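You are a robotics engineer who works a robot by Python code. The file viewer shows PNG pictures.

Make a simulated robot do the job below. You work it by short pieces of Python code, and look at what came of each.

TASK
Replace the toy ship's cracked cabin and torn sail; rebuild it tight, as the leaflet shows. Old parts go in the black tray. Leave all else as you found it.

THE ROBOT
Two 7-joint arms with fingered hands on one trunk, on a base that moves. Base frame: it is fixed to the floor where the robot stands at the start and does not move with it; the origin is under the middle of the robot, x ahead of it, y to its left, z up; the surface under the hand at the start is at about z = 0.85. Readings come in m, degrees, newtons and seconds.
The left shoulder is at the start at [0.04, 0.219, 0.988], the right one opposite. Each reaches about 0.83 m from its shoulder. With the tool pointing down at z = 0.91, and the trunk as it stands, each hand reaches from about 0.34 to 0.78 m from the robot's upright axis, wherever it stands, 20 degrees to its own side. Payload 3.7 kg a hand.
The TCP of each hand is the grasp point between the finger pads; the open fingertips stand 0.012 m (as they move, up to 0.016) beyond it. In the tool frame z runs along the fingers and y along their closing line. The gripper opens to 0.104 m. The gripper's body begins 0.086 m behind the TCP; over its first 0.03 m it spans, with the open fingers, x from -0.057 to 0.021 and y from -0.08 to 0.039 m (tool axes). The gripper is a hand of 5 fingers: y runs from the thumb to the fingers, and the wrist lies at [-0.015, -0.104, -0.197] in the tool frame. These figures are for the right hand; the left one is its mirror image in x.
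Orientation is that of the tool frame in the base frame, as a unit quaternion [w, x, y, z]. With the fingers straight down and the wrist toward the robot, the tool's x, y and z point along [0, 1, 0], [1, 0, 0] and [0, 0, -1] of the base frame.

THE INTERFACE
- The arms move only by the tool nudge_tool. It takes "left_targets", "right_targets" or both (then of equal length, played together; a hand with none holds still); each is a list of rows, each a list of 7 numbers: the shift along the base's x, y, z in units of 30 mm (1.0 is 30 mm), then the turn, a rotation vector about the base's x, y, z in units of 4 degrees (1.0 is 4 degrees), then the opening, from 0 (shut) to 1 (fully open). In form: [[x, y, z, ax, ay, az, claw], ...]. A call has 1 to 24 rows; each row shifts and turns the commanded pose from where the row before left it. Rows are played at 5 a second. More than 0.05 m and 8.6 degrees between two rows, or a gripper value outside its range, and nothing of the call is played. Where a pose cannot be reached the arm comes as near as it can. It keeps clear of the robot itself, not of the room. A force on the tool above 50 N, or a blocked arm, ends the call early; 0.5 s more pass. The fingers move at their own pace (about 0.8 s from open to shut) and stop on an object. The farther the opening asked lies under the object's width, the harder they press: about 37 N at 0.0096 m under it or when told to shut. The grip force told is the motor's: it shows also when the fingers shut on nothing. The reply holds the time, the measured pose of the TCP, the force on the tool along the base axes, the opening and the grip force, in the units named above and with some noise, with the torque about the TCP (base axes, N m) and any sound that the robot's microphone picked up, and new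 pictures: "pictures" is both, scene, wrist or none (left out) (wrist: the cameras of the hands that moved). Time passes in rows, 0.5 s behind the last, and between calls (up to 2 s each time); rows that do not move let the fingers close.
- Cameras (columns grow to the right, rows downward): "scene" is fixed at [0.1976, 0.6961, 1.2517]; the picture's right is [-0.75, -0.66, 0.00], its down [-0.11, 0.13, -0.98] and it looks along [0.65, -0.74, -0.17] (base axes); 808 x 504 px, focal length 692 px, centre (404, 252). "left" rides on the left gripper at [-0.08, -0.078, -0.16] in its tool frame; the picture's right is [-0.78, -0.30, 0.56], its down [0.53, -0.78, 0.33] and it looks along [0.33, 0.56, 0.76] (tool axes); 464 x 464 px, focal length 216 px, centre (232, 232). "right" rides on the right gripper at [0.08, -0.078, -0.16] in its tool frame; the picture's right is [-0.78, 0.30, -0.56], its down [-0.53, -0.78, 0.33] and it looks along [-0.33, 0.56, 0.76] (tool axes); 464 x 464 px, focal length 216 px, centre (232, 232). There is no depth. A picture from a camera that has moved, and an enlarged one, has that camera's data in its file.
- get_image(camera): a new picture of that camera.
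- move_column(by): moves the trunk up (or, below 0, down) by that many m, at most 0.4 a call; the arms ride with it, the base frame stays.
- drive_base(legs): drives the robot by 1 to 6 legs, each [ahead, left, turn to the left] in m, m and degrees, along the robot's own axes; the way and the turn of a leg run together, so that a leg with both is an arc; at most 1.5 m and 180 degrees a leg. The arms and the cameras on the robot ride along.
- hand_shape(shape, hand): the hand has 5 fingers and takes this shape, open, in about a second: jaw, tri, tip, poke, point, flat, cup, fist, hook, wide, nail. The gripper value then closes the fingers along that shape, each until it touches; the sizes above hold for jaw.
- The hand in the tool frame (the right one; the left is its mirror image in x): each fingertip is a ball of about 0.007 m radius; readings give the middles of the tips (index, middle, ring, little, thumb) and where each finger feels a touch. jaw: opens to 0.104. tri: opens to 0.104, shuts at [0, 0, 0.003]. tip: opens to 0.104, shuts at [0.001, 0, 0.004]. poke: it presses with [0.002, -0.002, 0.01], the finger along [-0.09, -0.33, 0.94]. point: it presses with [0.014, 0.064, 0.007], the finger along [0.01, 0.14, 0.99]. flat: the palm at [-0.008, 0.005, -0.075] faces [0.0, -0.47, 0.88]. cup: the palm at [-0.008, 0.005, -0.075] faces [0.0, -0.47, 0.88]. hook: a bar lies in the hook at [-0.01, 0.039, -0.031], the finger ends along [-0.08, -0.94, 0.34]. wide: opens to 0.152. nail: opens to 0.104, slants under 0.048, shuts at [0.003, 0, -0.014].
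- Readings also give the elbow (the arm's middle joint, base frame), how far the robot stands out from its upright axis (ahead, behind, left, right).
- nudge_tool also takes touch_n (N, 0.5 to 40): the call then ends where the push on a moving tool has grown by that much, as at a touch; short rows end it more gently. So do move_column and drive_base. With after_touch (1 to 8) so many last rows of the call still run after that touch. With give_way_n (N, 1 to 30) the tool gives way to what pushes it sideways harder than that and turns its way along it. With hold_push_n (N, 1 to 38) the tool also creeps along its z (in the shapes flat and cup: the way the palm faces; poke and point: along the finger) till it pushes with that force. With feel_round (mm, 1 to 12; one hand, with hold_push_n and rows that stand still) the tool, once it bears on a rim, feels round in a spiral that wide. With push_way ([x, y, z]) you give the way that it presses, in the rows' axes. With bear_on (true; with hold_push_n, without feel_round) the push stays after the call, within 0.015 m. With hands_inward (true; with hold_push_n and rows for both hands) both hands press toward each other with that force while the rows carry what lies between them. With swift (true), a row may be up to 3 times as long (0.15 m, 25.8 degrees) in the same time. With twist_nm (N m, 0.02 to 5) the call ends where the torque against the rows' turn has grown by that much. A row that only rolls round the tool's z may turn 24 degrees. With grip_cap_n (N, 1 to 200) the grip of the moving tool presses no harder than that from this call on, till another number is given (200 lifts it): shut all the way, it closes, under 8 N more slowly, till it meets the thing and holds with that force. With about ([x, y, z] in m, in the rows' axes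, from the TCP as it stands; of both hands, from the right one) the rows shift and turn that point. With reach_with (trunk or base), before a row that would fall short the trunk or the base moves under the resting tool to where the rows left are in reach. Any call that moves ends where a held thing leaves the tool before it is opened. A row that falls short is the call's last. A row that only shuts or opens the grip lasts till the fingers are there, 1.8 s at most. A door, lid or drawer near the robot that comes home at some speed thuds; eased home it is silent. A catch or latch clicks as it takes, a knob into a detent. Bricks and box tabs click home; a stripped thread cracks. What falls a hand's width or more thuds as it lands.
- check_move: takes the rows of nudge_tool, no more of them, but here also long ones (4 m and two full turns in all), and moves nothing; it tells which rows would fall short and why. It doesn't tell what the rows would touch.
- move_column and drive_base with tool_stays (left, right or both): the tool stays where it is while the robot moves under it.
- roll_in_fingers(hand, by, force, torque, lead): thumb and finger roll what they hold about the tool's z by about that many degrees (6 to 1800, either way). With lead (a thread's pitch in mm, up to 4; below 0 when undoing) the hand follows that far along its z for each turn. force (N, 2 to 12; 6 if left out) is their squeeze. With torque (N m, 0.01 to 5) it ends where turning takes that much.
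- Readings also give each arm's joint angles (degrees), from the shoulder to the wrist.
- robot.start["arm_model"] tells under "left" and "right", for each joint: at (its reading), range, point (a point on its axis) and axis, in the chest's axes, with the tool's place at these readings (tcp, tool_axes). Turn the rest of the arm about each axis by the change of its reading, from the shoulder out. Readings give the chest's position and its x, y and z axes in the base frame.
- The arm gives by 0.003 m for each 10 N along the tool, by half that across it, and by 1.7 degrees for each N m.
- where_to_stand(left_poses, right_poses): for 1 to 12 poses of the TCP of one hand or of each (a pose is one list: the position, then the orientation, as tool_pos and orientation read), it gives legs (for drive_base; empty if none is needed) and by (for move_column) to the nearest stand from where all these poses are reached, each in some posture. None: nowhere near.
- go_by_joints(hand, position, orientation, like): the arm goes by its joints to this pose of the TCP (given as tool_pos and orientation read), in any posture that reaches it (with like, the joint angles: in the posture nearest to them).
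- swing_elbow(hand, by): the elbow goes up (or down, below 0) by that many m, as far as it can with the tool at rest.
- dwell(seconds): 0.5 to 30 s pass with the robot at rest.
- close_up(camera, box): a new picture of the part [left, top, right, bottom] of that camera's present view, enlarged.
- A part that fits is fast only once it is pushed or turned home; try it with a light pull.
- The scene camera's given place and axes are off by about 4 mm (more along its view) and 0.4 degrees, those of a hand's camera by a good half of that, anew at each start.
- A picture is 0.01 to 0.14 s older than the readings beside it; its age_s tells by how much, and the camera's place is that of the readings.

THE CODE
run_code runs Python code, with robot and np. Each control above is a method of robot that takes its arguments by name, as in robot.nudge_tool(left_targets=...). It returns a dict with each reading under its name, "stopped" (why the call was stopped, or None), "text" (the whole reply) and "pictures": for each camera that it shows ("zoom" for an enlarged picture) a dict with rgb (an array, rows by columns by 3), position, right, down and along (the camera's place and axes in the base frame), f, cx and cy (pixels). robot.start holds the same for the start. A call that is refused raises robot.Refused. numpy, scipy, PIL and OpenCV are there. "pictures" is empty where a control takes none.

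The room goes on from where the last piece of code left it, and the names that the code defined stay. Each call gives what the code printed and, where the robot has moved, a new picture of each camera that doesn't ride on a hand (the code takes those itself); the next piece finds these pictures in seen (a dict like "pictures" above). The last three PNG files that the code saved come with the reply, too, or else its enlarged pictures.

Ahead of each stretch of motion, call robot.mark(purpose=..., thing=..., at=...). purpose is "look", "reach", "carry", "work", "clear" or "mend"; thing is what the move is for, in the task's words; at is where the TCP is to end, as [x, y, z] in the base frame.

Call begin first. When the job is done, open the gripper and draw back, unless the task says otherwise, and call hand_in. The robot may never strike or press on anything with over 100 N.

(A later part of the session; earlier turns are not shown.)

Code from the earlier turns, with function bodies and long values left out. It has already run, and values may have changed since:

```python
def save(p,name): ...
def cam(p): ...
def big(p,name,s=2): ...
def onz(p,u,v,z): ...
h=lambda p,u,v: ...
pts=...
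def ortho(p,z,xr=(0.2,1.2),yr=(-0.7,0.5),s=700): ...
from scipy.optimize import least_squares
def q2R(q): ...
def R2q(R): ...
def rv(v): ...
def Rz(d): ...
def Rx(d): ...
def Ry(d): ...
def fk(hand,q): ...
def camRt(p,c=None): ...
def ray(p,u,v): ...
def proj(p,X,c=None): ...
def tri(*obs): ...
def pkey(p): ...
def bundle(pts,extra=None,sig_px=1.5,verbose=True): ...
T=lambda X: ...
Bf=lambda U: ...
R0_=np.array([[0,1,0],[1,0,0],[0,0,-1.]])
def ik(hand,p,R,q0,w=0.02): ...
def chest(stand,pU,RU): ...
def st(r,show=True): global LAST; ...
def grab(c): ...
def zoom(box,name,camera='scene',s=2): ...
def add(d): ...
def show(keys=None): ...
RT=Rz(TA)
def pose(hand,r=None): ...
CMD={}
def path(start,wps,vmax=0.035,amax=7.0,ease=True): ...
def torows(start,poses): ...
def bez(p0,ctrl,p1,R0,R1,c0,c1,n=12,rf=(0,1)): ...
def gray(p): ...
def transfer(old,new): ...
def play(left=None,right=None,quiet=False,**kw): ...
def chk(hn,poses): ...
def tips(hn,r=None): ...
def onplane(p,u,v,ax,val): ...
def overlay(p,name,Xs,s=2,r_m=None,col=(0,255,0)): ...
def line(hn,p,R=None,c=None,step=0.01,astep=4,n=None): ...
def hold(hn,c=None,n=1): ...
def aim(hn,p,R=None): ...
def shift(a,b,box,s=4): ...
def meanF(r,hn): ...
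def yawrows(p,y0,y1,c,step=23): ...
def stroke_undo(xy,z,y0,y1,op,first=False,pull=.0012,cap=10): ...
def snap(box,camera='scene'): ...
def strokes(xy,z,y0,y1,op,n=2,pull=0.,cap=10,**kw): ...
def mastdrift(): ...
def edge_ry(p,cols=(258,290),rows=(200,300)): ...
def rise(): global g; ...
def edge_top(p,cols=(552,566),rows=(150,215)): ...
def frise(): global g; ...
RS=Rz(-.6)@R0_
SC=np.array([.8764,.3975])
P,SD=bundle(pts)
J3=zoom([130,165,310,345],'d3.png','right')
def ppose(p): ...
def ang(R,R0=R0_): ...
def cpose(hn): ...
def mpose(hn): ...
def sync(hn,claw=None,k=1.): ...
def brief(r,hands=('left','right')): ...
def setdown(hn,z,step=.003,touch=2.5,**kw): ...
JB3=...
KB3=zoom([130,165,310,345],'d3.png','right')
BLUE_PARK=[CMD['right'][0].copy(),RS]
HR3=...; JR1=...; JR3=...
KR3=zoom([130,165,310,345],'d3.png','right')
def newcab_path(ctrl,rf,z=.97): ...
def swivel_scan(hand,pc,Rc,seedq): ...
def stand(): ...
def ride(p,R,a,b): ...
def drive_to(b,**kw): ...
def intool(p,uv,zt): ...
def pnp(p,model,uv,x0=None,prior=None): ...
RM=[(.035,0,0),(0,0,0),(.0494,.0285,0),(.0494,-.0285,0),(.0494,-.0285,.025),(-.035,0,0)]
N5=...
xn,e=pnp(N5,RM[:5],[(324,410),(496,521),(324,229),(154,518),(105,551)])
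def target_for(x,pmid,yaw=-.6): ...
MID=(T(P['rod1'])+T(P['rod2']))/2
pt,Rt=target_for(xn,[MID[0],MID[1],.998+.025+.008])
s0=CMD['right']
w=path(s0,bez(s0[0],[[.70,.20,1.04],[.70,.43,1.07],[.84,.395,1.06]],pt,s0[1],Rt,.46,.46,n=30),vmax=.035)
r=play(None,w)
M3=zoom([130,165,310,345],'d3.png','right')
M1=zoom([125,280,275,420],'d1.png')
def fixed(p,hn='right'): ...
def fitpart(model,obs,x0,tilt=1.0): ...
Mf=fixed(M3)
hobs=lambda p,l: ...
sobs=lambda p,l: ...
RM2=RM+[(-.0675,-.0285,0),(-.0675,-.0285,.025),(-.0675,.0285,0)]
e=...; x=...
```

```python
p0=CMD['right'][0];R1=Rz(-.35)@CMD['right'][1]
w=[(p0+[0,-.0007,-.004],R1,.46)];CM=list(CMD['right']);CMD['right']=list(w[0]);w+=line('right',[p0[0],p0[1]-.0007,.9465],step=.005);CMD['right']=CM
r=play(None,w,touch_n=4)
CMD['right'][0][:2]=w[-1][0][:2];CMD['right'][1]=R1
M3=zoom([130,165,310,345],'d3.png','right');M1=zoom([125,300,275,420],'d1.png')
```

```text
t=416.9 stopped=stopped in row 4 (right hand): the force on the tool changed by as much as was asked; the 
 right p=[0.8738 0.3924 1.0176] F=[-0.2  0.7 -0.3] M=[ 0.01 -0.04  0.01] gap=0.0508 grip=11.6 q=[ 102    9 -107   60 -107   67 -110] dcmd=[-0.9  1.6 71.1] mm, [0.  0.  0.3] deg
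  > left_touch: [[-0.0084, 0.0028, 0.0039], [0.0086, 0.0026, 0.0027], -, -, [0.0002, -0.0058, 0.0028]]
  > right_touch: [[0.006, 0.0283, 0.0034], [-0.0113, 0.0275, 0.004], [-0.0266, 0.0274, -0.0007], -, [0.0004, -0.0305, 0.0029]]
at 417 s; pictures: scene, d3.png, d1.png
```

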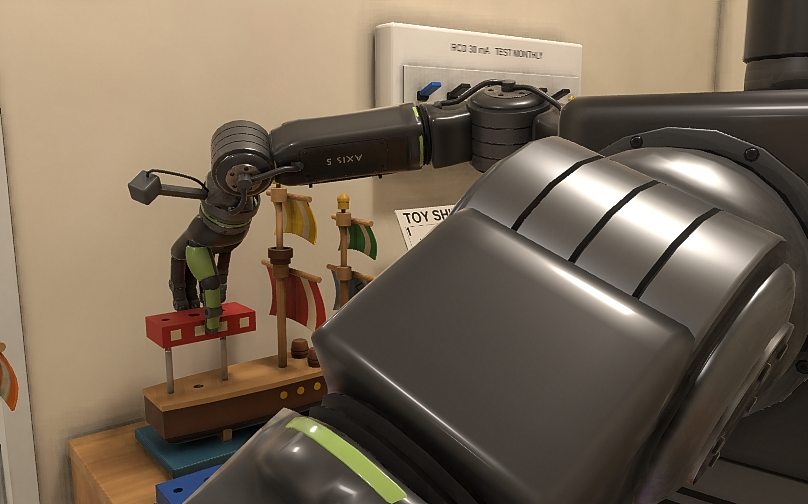

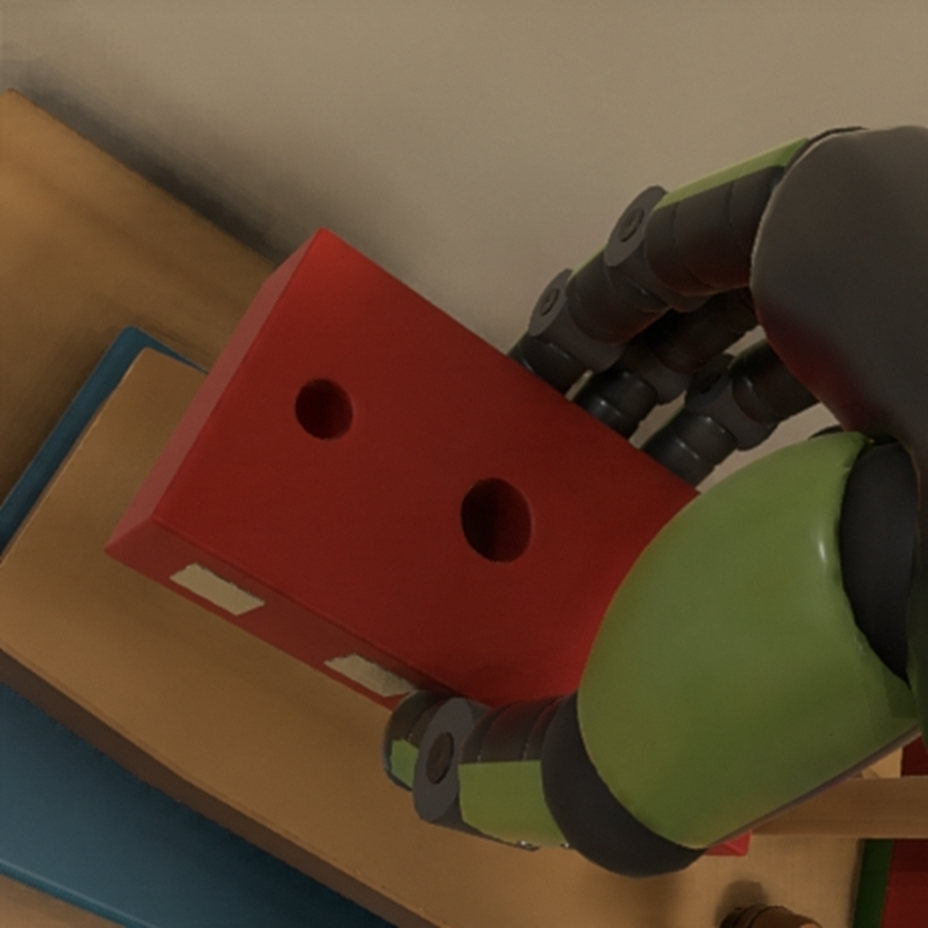

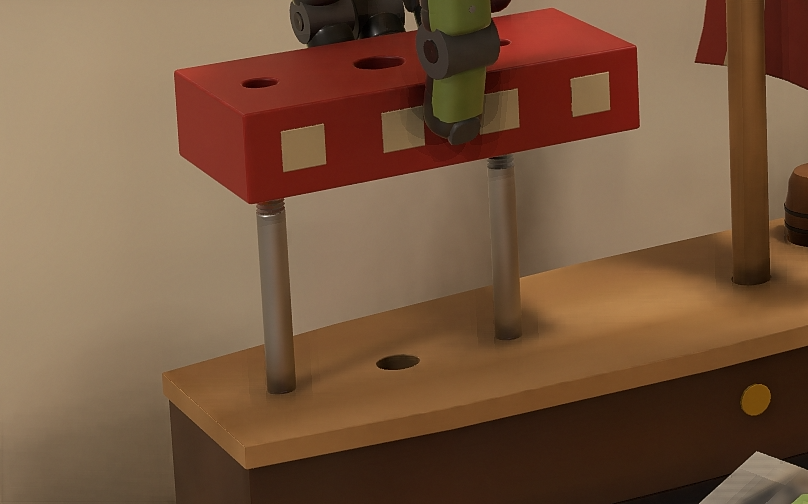

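```python
ML=zoom([262,272,342,352],'d2.png','left')
Mf=fixed(M3)
for nm,pp in(('filtered',Mf),('own',M3)):
    x,e=fitpart(RM2,hobs(pp,[(0,324,409),(1,496,520),(2,324,229),(3,154,517),(4,105,551)])+sobs(M1,[(0,260,83),(1,378,63),(2,174,71),(3,245,113),(4,249,204),(6,637,45),(7,639,127),(8,553,8)]),[.876,.397,1.03])
    print(nm,x,e,'off mm',(x[:2]-MID[:2])*1000)
print(CMD['right'][0],ppose(M3)[0],pose('right')[0])
print('static check',2*proj(M3,P['deck stern near']))
```

```text
filtered [ 0.876   0.3982  1.0231  0.0682  0.0344 -0.3851] [-1.7 -1.9 -1.5 -2.  -2.  -2.1 -1.9 -1.9 -1.5 -1.8  0.7  0.1  2.  -0.2  1.6 -0.6  0.8  1.3  2.3 -1.9 -0.5  0.5  0.5 -0.6 -0.   0.3  0.1  0. ] off mm [-0.1837  0.5115]
own [ 0.8746  0.399   1.0235  0.0325  0.1122 -0.511 ] [-0.  -0.1  0.2 -0.1 -0.3 -0.5 -0.2  0.1 -0.1  0.1 -0.6  0.2  1.1 -0.1  0.4 -0.4 -0.8  1.5  0.8 -1.6 -0.8  0.5  0.3 -0.5 -0.1  0.4  0.   0.1] off mm [-1.5413  1.3125]
[0.8747 0.3908 1.0176] [0.874  0.3926 1.0174] [0.8736 0.3922 1.0178]
static check [-28.5846 619.639 ]
at 417 s; pictures: d2.png
```

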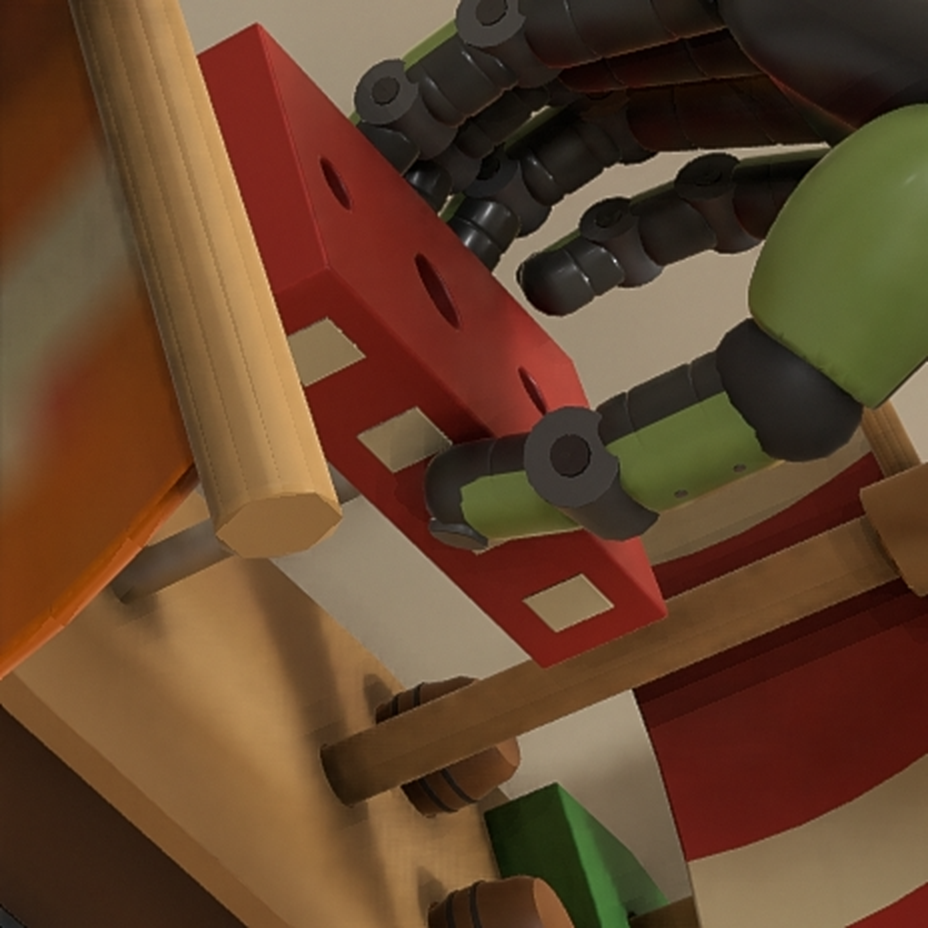

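```python
def circ(c,r,n=40): 
    a=np.linspace(0,2*np.pi,n);return np.array([Bf([c[0]+r*np.cos(t),c[1]+r*np.sin(t),c[2]]) for t in a])
def seg(a,b): return np.array([Bf(a),Bf(b)])
r1=T(P['rod1']);r2=T(P['rod2'])
ov=[circ([*r1[:2],1.0233],.00525),circ([*r2[:2],1.0233],.00525),circ([*MID[:2],1.0233],.0073),circ([*r2[:2],.9315],.004),circ([*r2[:2],.985],.004),circ([*r1[:2],.9315],.004),circ([*r1[:2],.985],.004),circ([.8755,.2798,.9315],.006)]
overlay(ML,'d2.png',ov,2);overlay(M1,'d1.png',ov,2)
# deck outline for the hand picture
dk=T(P['deck stern near']);far=np.array([2*r1[0]-dk[0]+.0004,dk[1]-.0004,dk[2]])
overlay(M3,'d3.png',ov[:3]+[seg(dk,far)],2)
```

```text
at 417 s; pictures: d2.png, d1.png, d3.png
```

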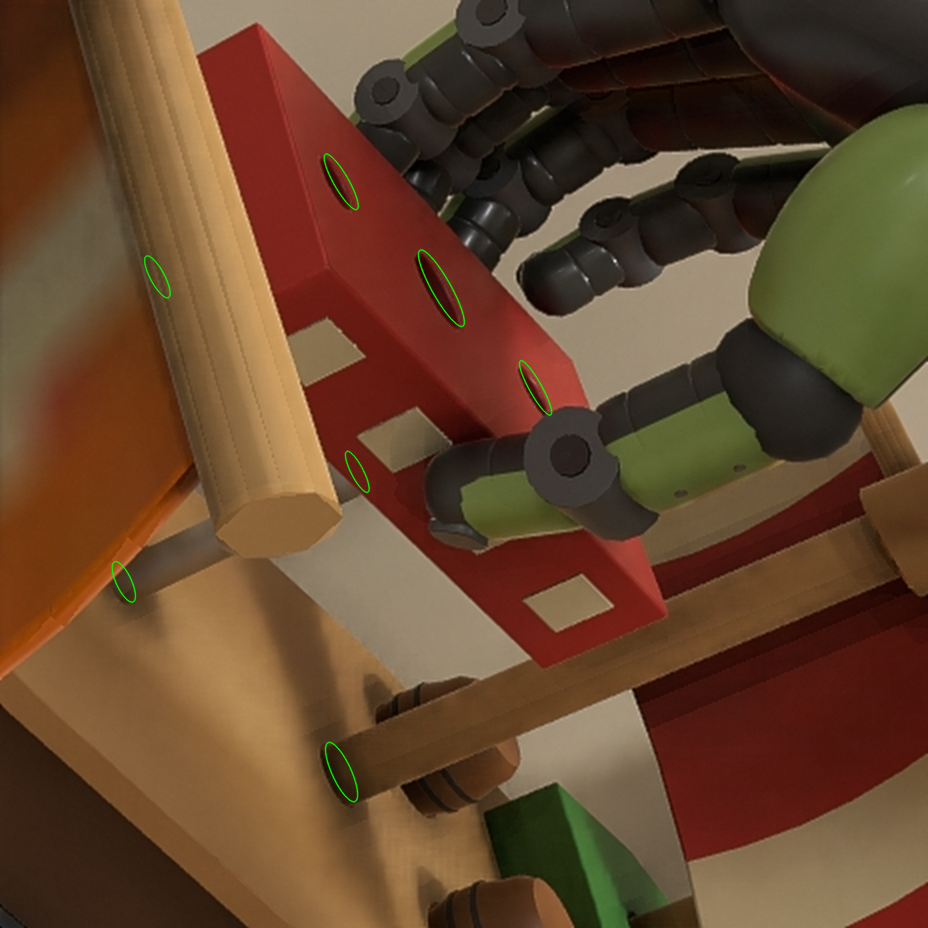

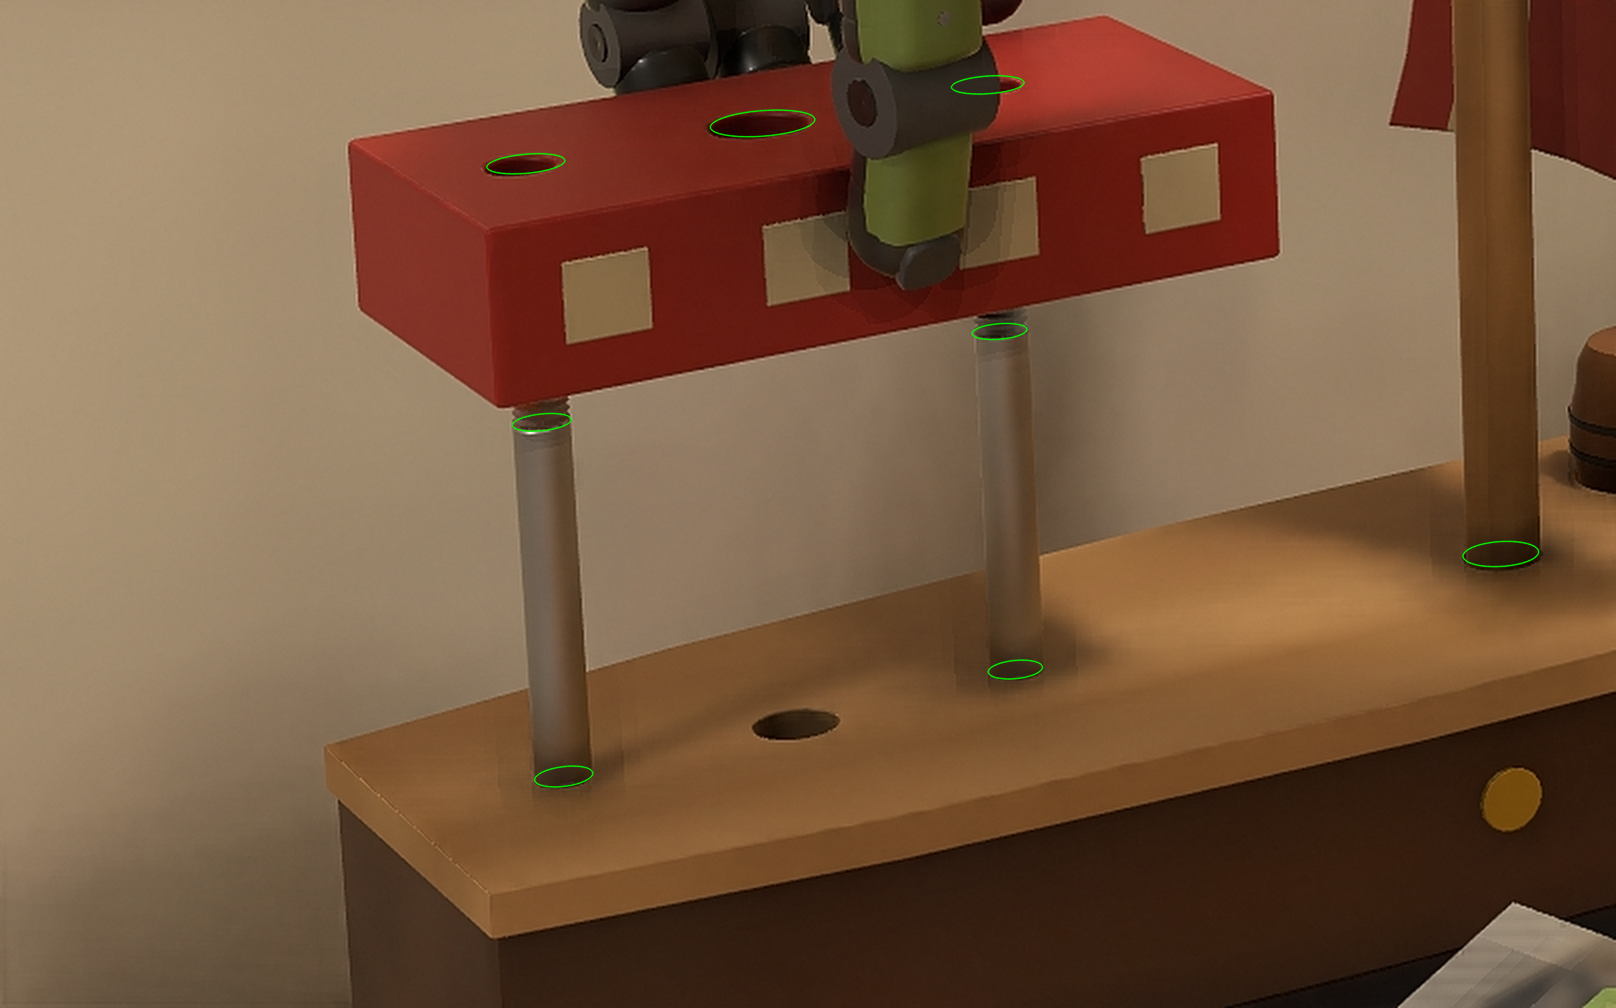

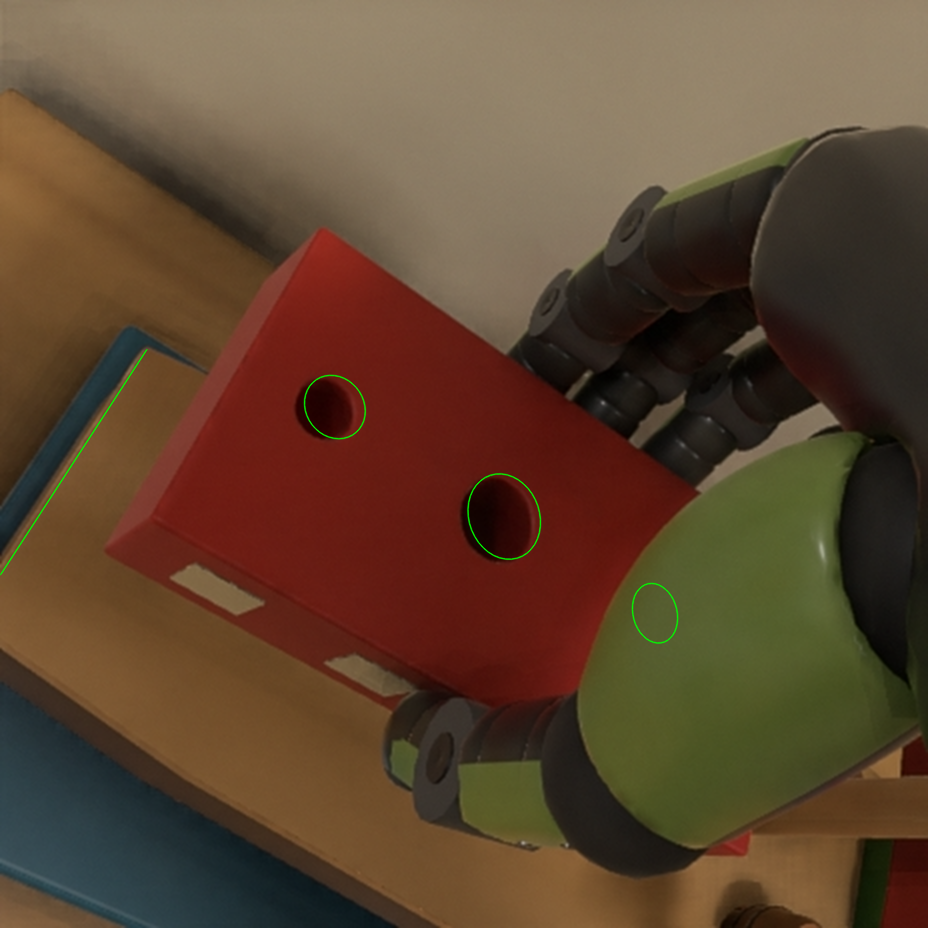

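```python
def insert(hn,d,zend,touch=4,step=.005,dR=None,up=.0005,first=.003,**kw):
    p0=CMD[hn][0];R1=CMD[hn][1] if dR is None else dR@CMD[hn][1];c=CMD[hn][2]
    q=p0+[d[0],d[1],up];w=[(q,R1,c)]
    n=max(1,int(np.ceil((q[2]-zend)/step)))
    zs=list(q[2]-first*np.arange(1,4));zs=[z for z in zs if z>zend]
    z0=zs[-1] if zs else q[2];n=max(1,int(np.ceil((z0-zend)/step)));zs+=list(np.linspace(z0,zend,n+1)[1:])
    w+=[(np.array([q[0],q[1],z]),R1,c) for z in zs]
    r=play(w if hn=='left' else None,w if hn=='right' else None,touch_n=touch,**kw)
    CMD[hn][0]=np.array([q[0],q[1],CMD[hn][0][2]]);CMD[hn][1]=R1
    return r
sync('right',k=.6)
r=insert('right',(.0013,-.0011),.9465,touch=5)
M3=zoom([130,165,310,345],'d3.png','right');M1=zoom([125,300,275,420],'d1.png')
```

```text
t=420.7 stopped=None
 right p=[0.8761 0.3898 0.9497] F=[-0.3 -0.2  3.8] M=[ 0.01  0.   -0.02] gap=0.0518 grip=11.8 q=[  96    9 -110   60 -112   61 -106] dcmd=[ 0.7 -0.9  3.2] mm, [ 0.2 -0.2  0.1] deg
  > left_touch: [[-0.0077, 0.0014, 0.004], [0.009, 0.0025, 0.0048], -, -, [-0.0003, -0.0061, 0.0036]]
  > right_touch: [[0.0062, 0.0281, 0.0043], [-0.0111, 0.0278, 0.0039], [-0.0268, 0.0278, -0.0002], -, [0.0001, -0.0303, 0.0035]]
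at 421 s; pictures: scene, d3.png, d1.png
```

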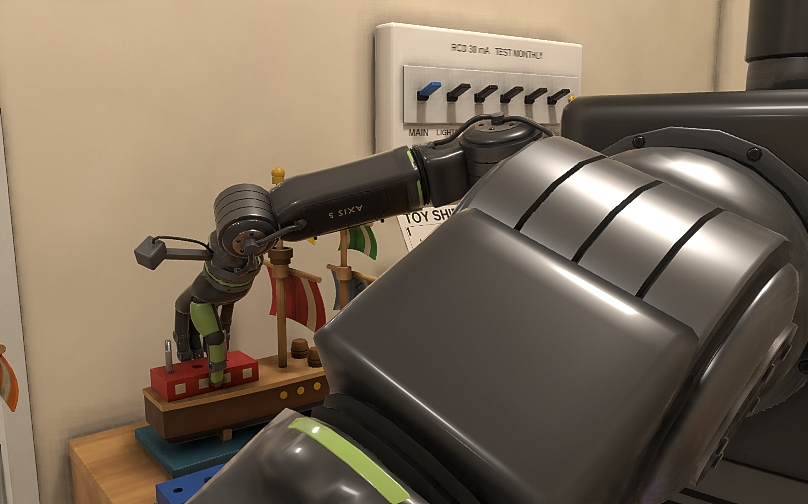

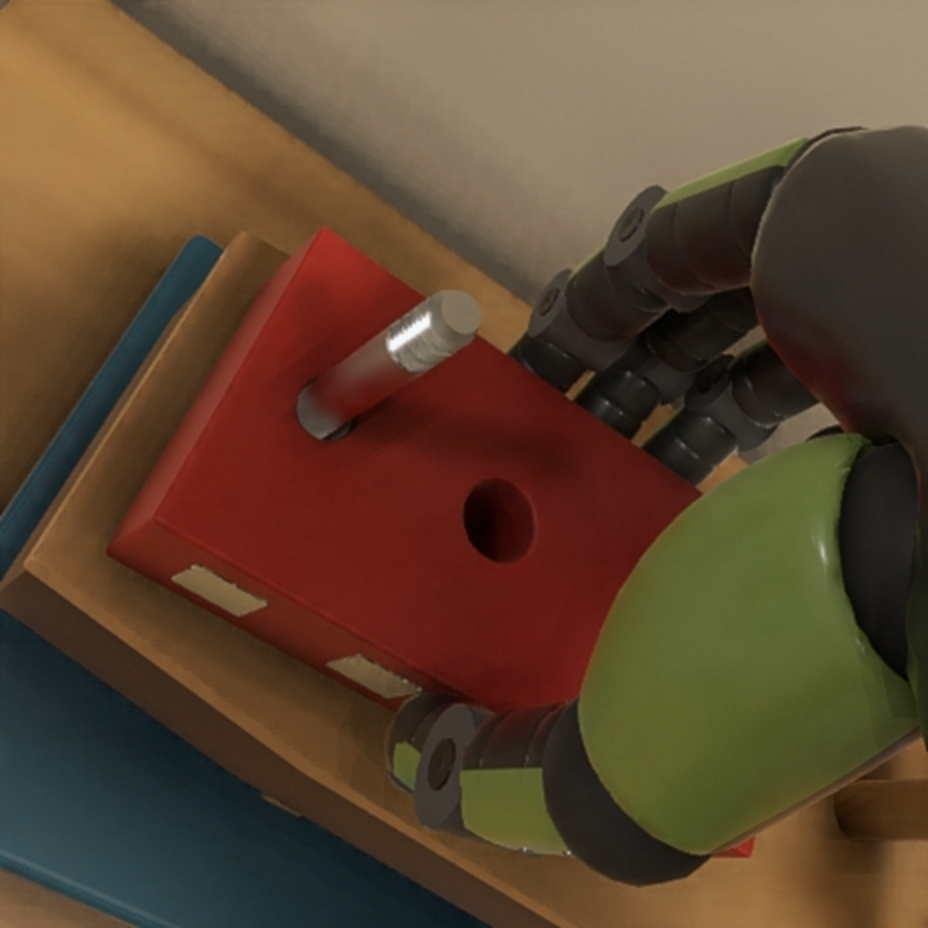

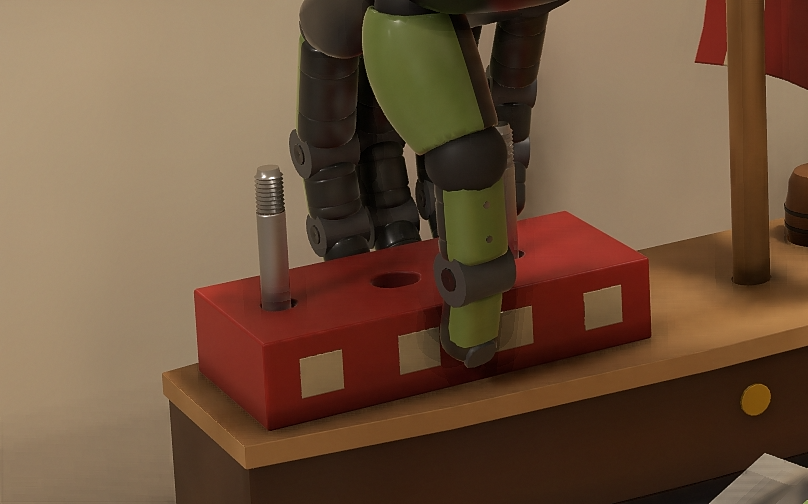

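```python
p0=CMD['right'][0]+[0.0002,.0009,.0035];R1=CMD['right'][1]
bp=BLUE_PARK[0].copy();bp[2]=.8765
r=play(None,[(p0,R1,.46),(p0,R1,.46),(p0,R1,.68)],quiet=True)
robot.mark(purpose='reach',thing='blue cabin',at=[float(x) for x in Bf(bp)])
w=[(p0+[0,0,.015],R1,.68),(p0+[0,0,.04],R1,.70),(p0+[0,0,.066],R1,.75)]
s0=w[-1]
w+=path(s0,bez(s0[0],[s0[0]+[-.02,0,.03],[.745,.44,1.05],[*bp[:2],.97]],[*bp[:2],.915],R1,RS,.75,1.,n=24),vmax=.035)
r=play(None,w);sync('right',k=.5)
r=st(robot.hand_shape(shape='tri',hand='right'),False);CMD['right'][2]=1.
Q3=zoom([130,165,310,345],'d3.png','right');Q1=zoom([125,300,275,420],'d1.png')
```

```text
t=425.0 stopped=None
 right p=[0.7343 0.4453 0.915 ] F=[-0.1  0.8 -0.5] M=[0.03 0.02 0.01] gap=0.1029 grip=0.2 q=[  97    4 -113   85 -120   73  -76] dcmd=[-1.1  0.9  0. ] mm, [-0.   0.1 -0.3] deg
  > left_touch: [[-0.009, 0.0016, 0.0042], [0.0107, 0.0028, 0.0031], -, -, [0.0003, -0.0063, 0.0026]]
at 426 s; pictures: scene, d3.png, d1.png
```

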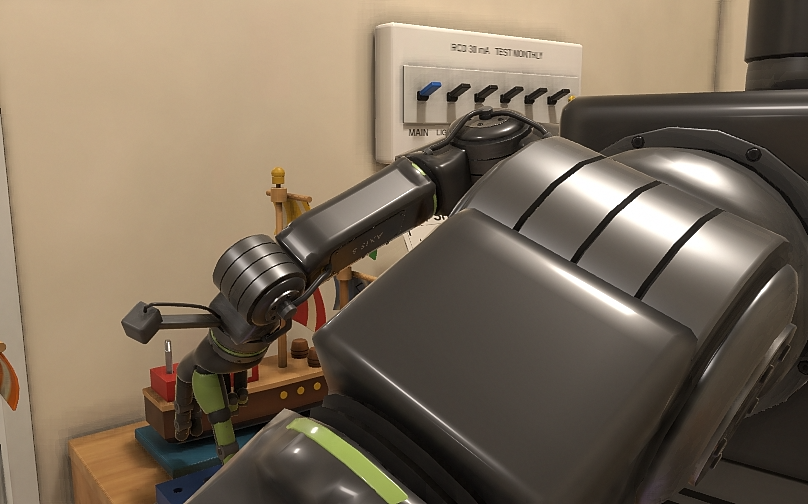

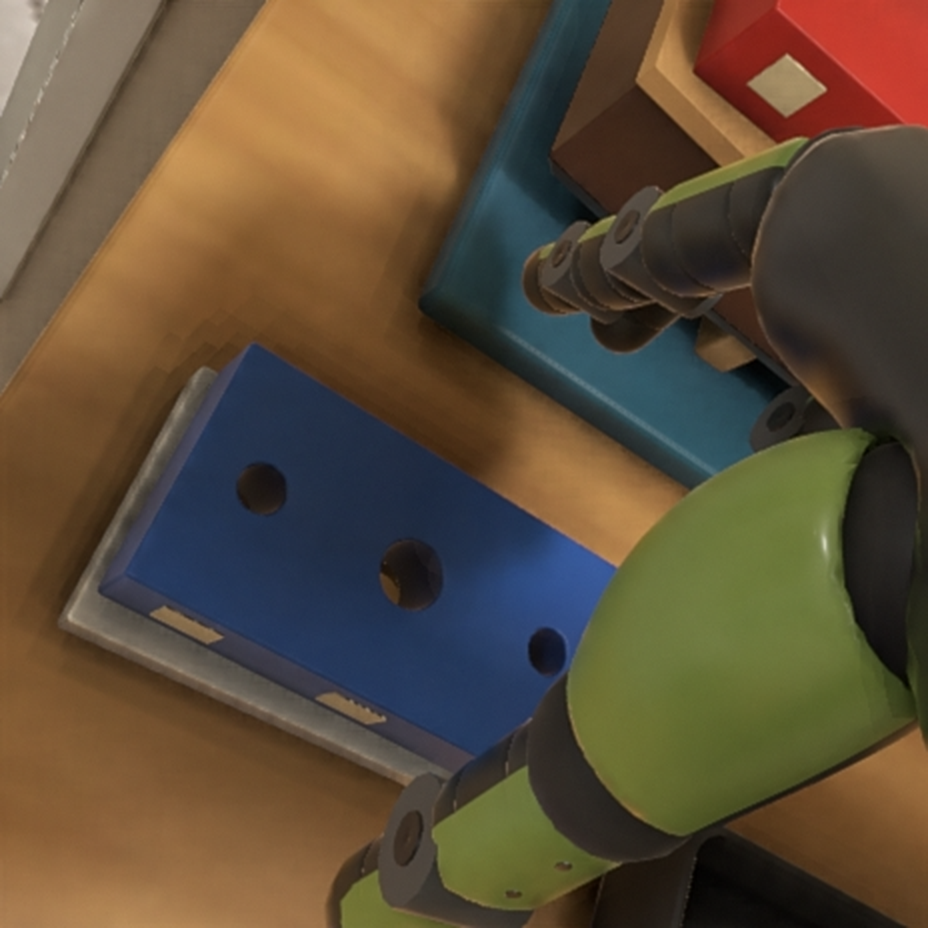

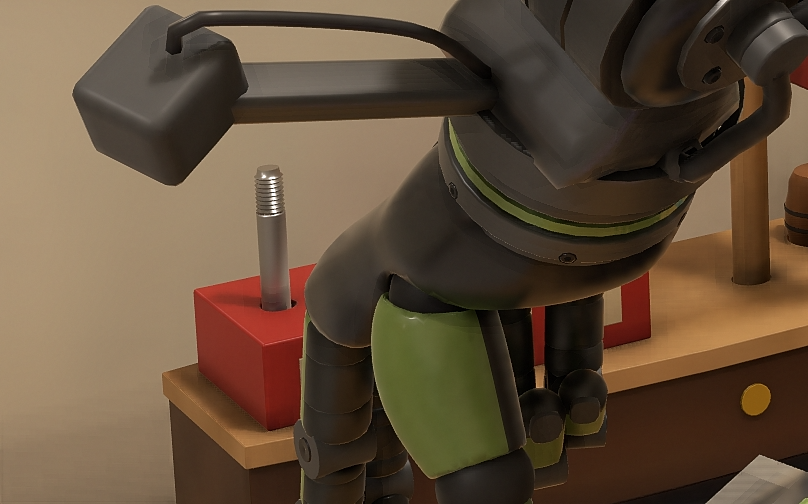

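```python
BM=[(.035,0,0),(0,0,0),(.0495,.0257,0),(.0495,-.0257,0),(.0495,-.0257,.021),(-.035,0,0)]
xo,e=pnp(KB3,BM[:5],[(357,440),(526,545),(344,272),(206,539),(165,559)]);print('blue before',xo,e)
x,e=pnp(Q3,BM,[(262,488),(411,574),(254,343),(125,574),(100,591),(547,651)]);print('now',x,e)
pg=CMD['right'][0]+CMD['right'][1]@(x[:3]/1000-[0,xo[1]/1000,-.0055]);RG=Rz(-x[5])@CMD['right'][1];print(pg,ang(RG))
w=line('right',pg+[0,0,.012],RG,.62,step=.014);w+=[(pg,RG,.60),(pg,RG,.60),(pg,RG,0.)]
r=play(None,w,grip_cap_n=10)
robot.mark(purpose='carry',thing='blue cabin: onto the rods',at=[float(x) for x in Bf([*SC,.9715])])
pt,Rt=target_for(np.r_[0,xo[1],-5.5,0,0,xo[5]],[MID[0],MID[1],.998+.021+.007])
s0=CMD['right']
w=path(s0,bez(s0[0],[s0[0]+[0,0,.12],[.79,.42,1.06],[.86,.40,1.05]],pt,s0[1],Rt,0,0,n=30),vmax=.03)
print(np.array([x[0] for x in w]))
if not r['stopped'] and chk('right',w):
    r=play(None,w);sync('right',k=.5)
    M3=zoom([130,165,310,345],'d3.png','right');M1=zoom([125,300,275,420],'d1.png');ML=zoom([262,272,342,352],'d2.png','left')
```

```text
blue before [-1.78  1.34 -2.99 -1.32 -0.13  0.09] 1.3
now [-0.92  3.04 38.24 -1.03 -1.07  0.29] 0.9
[0.7365 0.4439 0.8713] [-0.02  0.05 -1.02]
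t=428.5 stopped=None
 right p=[0.7362 0.4446 0.8711] F=[-0.1 -0.4  0.2] M=[-0.01  0.02 -0.02] gap=0.0474 grip=10.3 q=[  92    3 -116   82 -124   70  -74] dcmd=[-0.3  0.8 -0.2] mm, [ 0.  -0.   0.1] deg
  > left_mean force: [-0.15, -0.02, -0.26]
  > left_touch: [[-0.0079, 0.0015, 0.0039], [0.0102, 0.0022, 0.0029], -, -, [0.0008, -0.0055, 0.0033]]
  > right_mean force: [0.23, 0.13, -0.24]
  > right_touch: [[0.0093, 0.0266, 0.0042], [-0.0084, 0.0255, 0.0035], -, -, [-0.0001, -0.0256, 0.0031]]
[[0.7369 0.4437 0.8862]
 [0.7393 0.4427 0.9133]
 [0.7442 0.4406 0.94  ]
 [0.7522 0.4374 0.9658]
 [0.7639 0.4328 0.99  ]
 [0.7795 0.427  1.0114]
 [0.7996 0.4199 1.0283]
 [0.8235 0.4119 1.0382]
 [0.8494 0.4041 1.0383]
 [0.8681 0.3991 1.0289]
 [0.8748 0.3977 1.0205]]
right 11 rows: every row is in reach
t=431.2 stopped=None
 right p=[0.8741 0.3975 1.0205] F=[-0.2  1.  -0.7] M=[ 0.   -0.02 -0.03] gap=0.0466 grip=10.0 q=[ 102    8 -106   59 -107   68 -110] dcmd=[-0.7 -0.2 -0. ] mm, [ 0.   0.1 -0.2] deg
  > left_touch: [[-0.0079, 0.0023, 0.0041], [0.0097, 0.0031, 0.0037], -, -, [0.0004, -0.006, 0.0031]]
  > right_touch: [[0.0093, 0.0266, 0.003], [-0.0078, 0.0256, 0.0043], -, -, [0.0002, -0.026, 0.0019]]
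at 431 s; pictures: scene, d3.png, d1.png, d2.png
```

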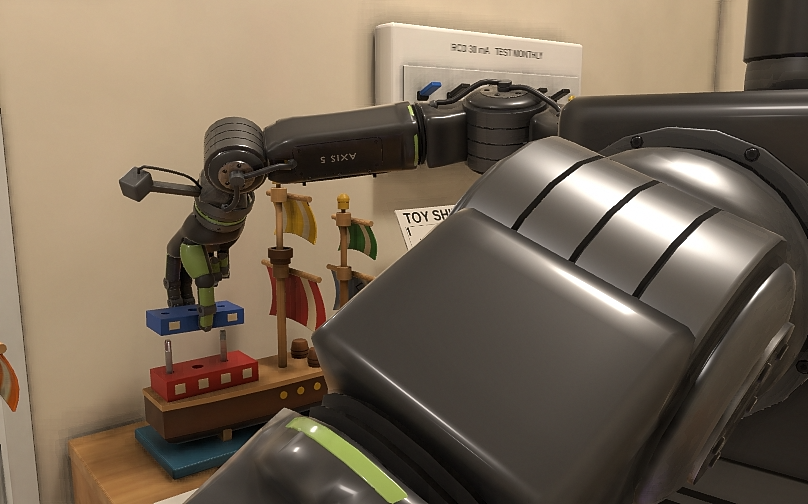

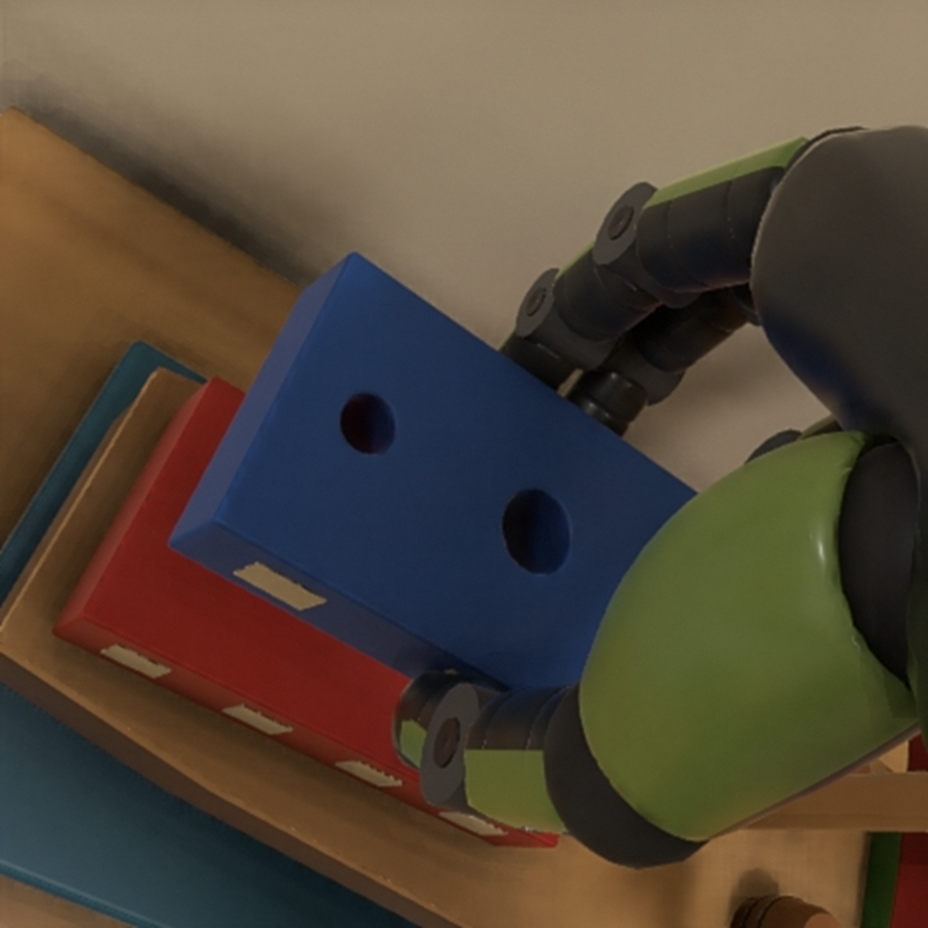

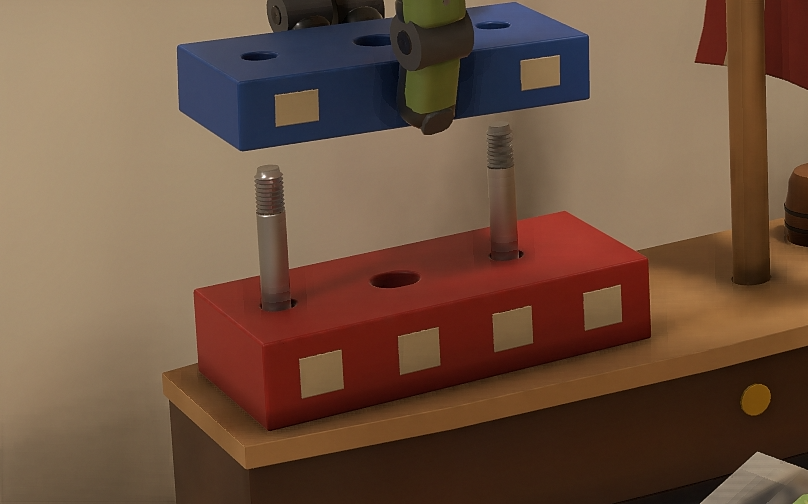

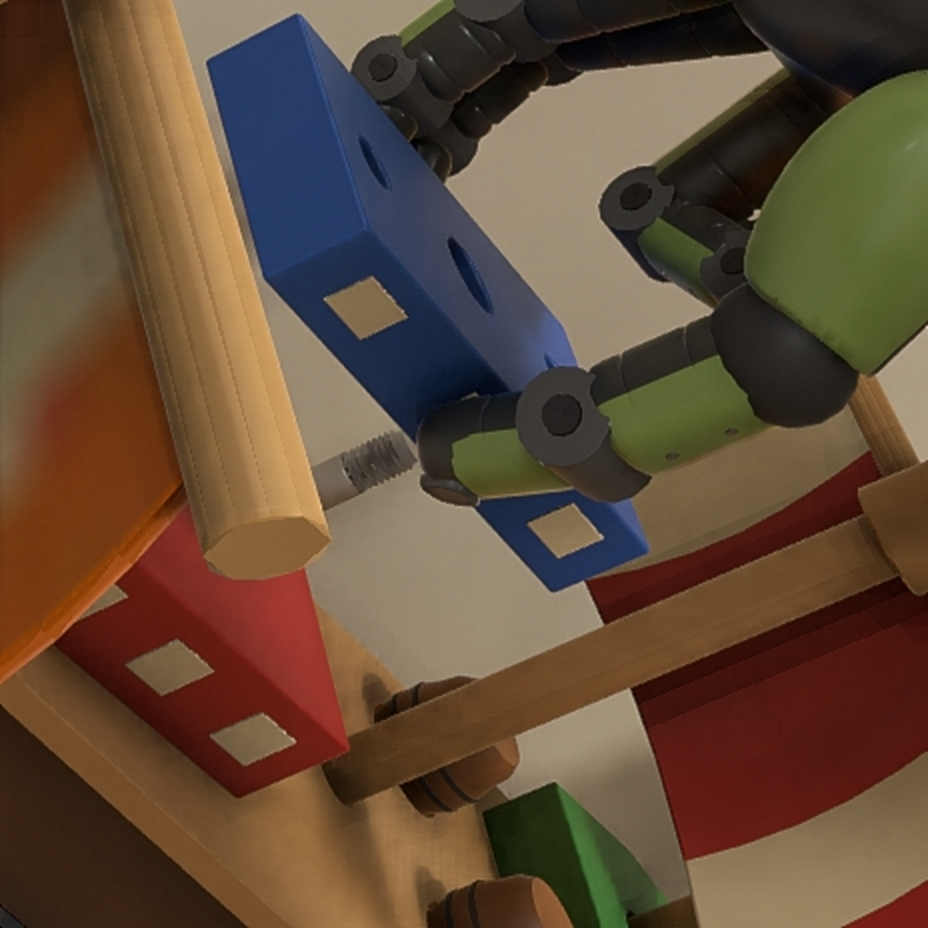

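```python
add({'deck far':[h(HR3,158,331),h(JR3,243,241),h(KR3,122,375),(JR1,163,372),h(M3,158,368),h(KB3,153,377),h(J3,204,332)],
     'deck stern near':[(JR1,245,446),h(JR3,32,582),h(JB3,35,623)],
     'rod1':[h(JR3,462,328),h(HR3,307,431),h(JB3,418,408),h(J3,375,438)]})
print(tri(*pts['deck far']),tri(*pts['rod1']),tri(*pts['deck stern near']))
DF=tri(*pts['deck far'])[0];print(T(DF))
def fitpart2(modelf,d0,obs,stat,x0,tilt=1.0,dsig=1.0):
    """like fitpart, with free sizes d (mm) and a free shift of each hand picture, tied down by fixed points"""
    pics=[];[pics.append(o[0]) for o in obs if o[0]['cam']!='scene' and not any(o[0] is q for q in pics)]
    nd=len(d0)
    def f(x):
        Rp=rv(np.radians(x[3:6]))@R0_;model=np.array(modelf(x[6:6+nd]/1000));X=(RT@(x[:3,None]/1000+Rp@model.T)).T
        sh={id(p):x[6+nd+3*i:9+nd+3*i]/1000 for i,p in enumerate(pics)}
        r=[(proj(p,X[i]-sh.get(id(p),0))-[u,v])/s for p,i,u,v,s in obs]+[(proj(p,Y-sh.get(id(p),0))-[u,v])/s for p,Y,u,v,s in stat]
        return np.r_[np.concatenate(r),x[3:5]/tilt,(x[6:6+nd]-d0)/dsig,x[6+nd:]/.6]
    s=least_squares(f,np.r_[np.array(x0)*1000,0,0,0,d0,np.zeros(3*len(pics))])
    print('pose',s.x[:6].round(2),'sizes',s.x[6:6+nd].round(1),'shifts',s.x[6+nd:].round(1),'res',np.abs(s.fun).max().round(1),np.sqrt(np.mean(s.fun**2)).round(2),'sd',np.sqrt(np.diag(np.linalg.inv(s.jac.T@s.jac)))[:6].round(2))
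    return s.x
box=lambda d:[(.035,0,0),(0,0,0),(-.035,0,0),(d[0],d[1],0),(d[0],-d[1],0),(d[0],-d[1],d[2]),(d[0],d[1],d[2]),(-d[0],-d[1],0),(-d[0],-d[1],d[2]),(-d[0],d[1],0)]
hobs=lambda p,l:[(p,i,u/2,v/2,.8) for i,u,v in l]
x=fitpart2(box,[49.5,25.5,21],hobs(M3,[(0,368,423),(1,537,531),(3,353,252),(4,214,519),(5,169,544)])+sobs(M1,[(0,259,56),(2,492,25),(3,178,45),(4,237,82),(5,241,151),(6,180,110),(7,589,36),(8,590,99),(9,516,2)])
  +hobs(ML,[(0,375,162),(1,471,274),(3,299,14),(4,367,229),(5,268,279),(6,208,62),(7,648,550),(8,553,592)]),
  [(M3,DF,79,184,.8),(ML,P['rod2'],204,224.5,1.2)],[.876,.397,1.03])
print('off',x[:2]-MID[:2]*1000)
```

```text
(array([0.9773, 0.2898, 0.9311]), [1.1, 0.8, 1.3, 0.5, 0.4, 1.1, 1.3]) (array([0.9387, 0.2733, 0.9978]), [0.7, 0.2, 1.6, 0.7, 0.6, 1.0]) (array([0.9081, 0.3028, 0.9312]), [0.6, 0.5, 0.7, 0.5, 0.1, 1.8, 0.4])
[0.9121 0.4551 0.9311]
pose [ 875.59  396.93 1029.7     1.65    0.8    -1.23] sizes [50.9 26.1 19.1] shifts [-0.7 -0.2  1.7  0.2  0.2  0.6] res 5.8 1.8 sd [0.36 0.18 0.15 0.1  0.19 0.16]
off [-0.5562 -0.8064]
at 431 s; pictures: none, as the robot has not moved
```

```python
def wire(x,modelf,nd=3):
    Rp=rv(np.radians(x[3:6]))@R0_;m=np.array(modelf(x[6:6+nd]/1000));X=(RT@(x[:3,None]/1000+Rp@m.T)).T
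    return X
X=wire(x,box)
for p,s,sh,l in((M3,2,x[9:12],[(0,368,423),(1,537,531),(3,353,252),(4,214,519),(5,169,544)]),(M1,1,np.zeros(3),[(0,259,56),(2,492,25),(3,178,45),(4,237,82),(5,241,151),(6,180,110),(7,589,36),(8,590,99),(9,516,2)]),(ML,2,x[12:15],[(0,375,162),(1,471,274),(3,299,14),(4,367,229),(5,268,279),(6,208,62),(7,648,550),(8,553,592)])):
    print(p['cam'],[(i,*(s*proj(p,X[i]-sh/1000)-[u,v]).round(1).tolist()) for i,u,v in l])
print(2*proj(M3,DF-x[9:12]/1000),2*proj(ML,P['rod2']-x[12:15]/1000))
```

```text
right [(0, 4.6, 2.7), (1, 2.5, 2.6), (3, 0.7, -3.0), (4, -2.2, -1.7), (5, -3.4, -0.3)]
scene [(0, 4.5, 0.3), (2, 5.8, 0.0), (3, -0.9, 0.9), (4, 1.3, 0.8), (5, -0.1, -0.5), (6, -0.3, 0.5), (7, -3.9, -1.2), (8, -3.6, -1.1), (9, -3.7, 0.7)]
left [(0, 1.4, 5.1), (1, 1.3, 5.4), (3, -1.4, -2.5), (4, 0.5, -2.1), (5, -2.1, -1.7), (6, -1.1, -2.1), (7, 0.5, -0.5), (8, -0.6, -0.9)]
[157.3767 368.2616] [412.6778 446.1141]
at 431 s; pictures: none, as the robot has not moved
```

```python
box=lambda d:[(.035,0,0),(0,0,0),(-.035,0,0),(d[0],d[1],0),(d[0],-d[1],0),(d[0],-d[1],d[2]),(d[0],d[1],d[2]),(-d[3],-d[1],0),(-d[3],-d[1],d[2]),(-d[3],d[1],0)]
x=fitpart2(box,[49.5,25.5,20,52],hobs(M3,[(0,368,423),(1,537,531),(3,353,252),(4,214,519),(5,169,544)])+sobs(M1,[(0,259,56),(2,492,25),(3,178,45),(4,237,82),(5,241,151),(6,180,110),(7,589,36),(8,590,99),(9,516,2)])
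  +hobs(ML,[(0,375,162),(1,471,274),(3,299,14),(4,367,229),(5,268,279),(6,208,62),(7,648,550),(8,553,592)]),
  [(M3,DF,79,184,.8),(ML,P['rod2'],204,224.5,1.2)],[.876,.397,1.03],dsig=3)
Rp=rv(np.radians(x[3:6]));bot=x[:3]+Rp@[0,0,-x[8]]
print('bottom off',bot[:2]-MID[:2]*1000,bot[2])
```

```text
pose [ 875.43  398.49 1029.86    1.87    0.29   -0.73] sizes [49.4 25.5 19.2 53.8] shifts [-0.2 -0.3  0.2  0.3  0.   0.6] res 2.0 0.74 sd [0.36 0.22 0.15 0.1  0.2  0.16]
bottom off [-0.8013  1.3787] 1010.6432919011513
at 431 s; pictures: none, as the robot has not moved
```

```python
dR=rv(np.radians([-1.8,-.25,.3]))
r=insert('right',(.00075,-.00105),.963,touch=4,dR=dR,up=-.005)
M3=zoom([130,165,310,345],'d3.png','right');M1=zoom([125,300,275,420],'d1.png')
```

```text
t=433.5 stopped=stopped in row 9 (right hand): the force on the tool changed by as much as was asked; the 
 right p=[0.8765 0.3972 0.9924] F=[-1.1  0.3 -0.5] M=[0.01 0.   0.03] gap=0.0466 grip=9.6 q=[  99    6 -108   57 -109   67 -110] dcmd=[ 1.3  0.7 29.4] mm, [-0.2  0.1  0. ] deg
  > left_touch: [[-0.0078, 0.0023, 0.0035], [0.0098, 0.0033, 0.0028], -, -, [-0.0004, -0.0064, 0.0031]]
  > right_touch: [[0.0089, 0.0246, 0.0041], [-0.0093, 0.025, 0.0046], -, -, [0.0002, -0.0271, 0.0025]]
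at 434 s; pictures: scene, d3.png, d1.png
```

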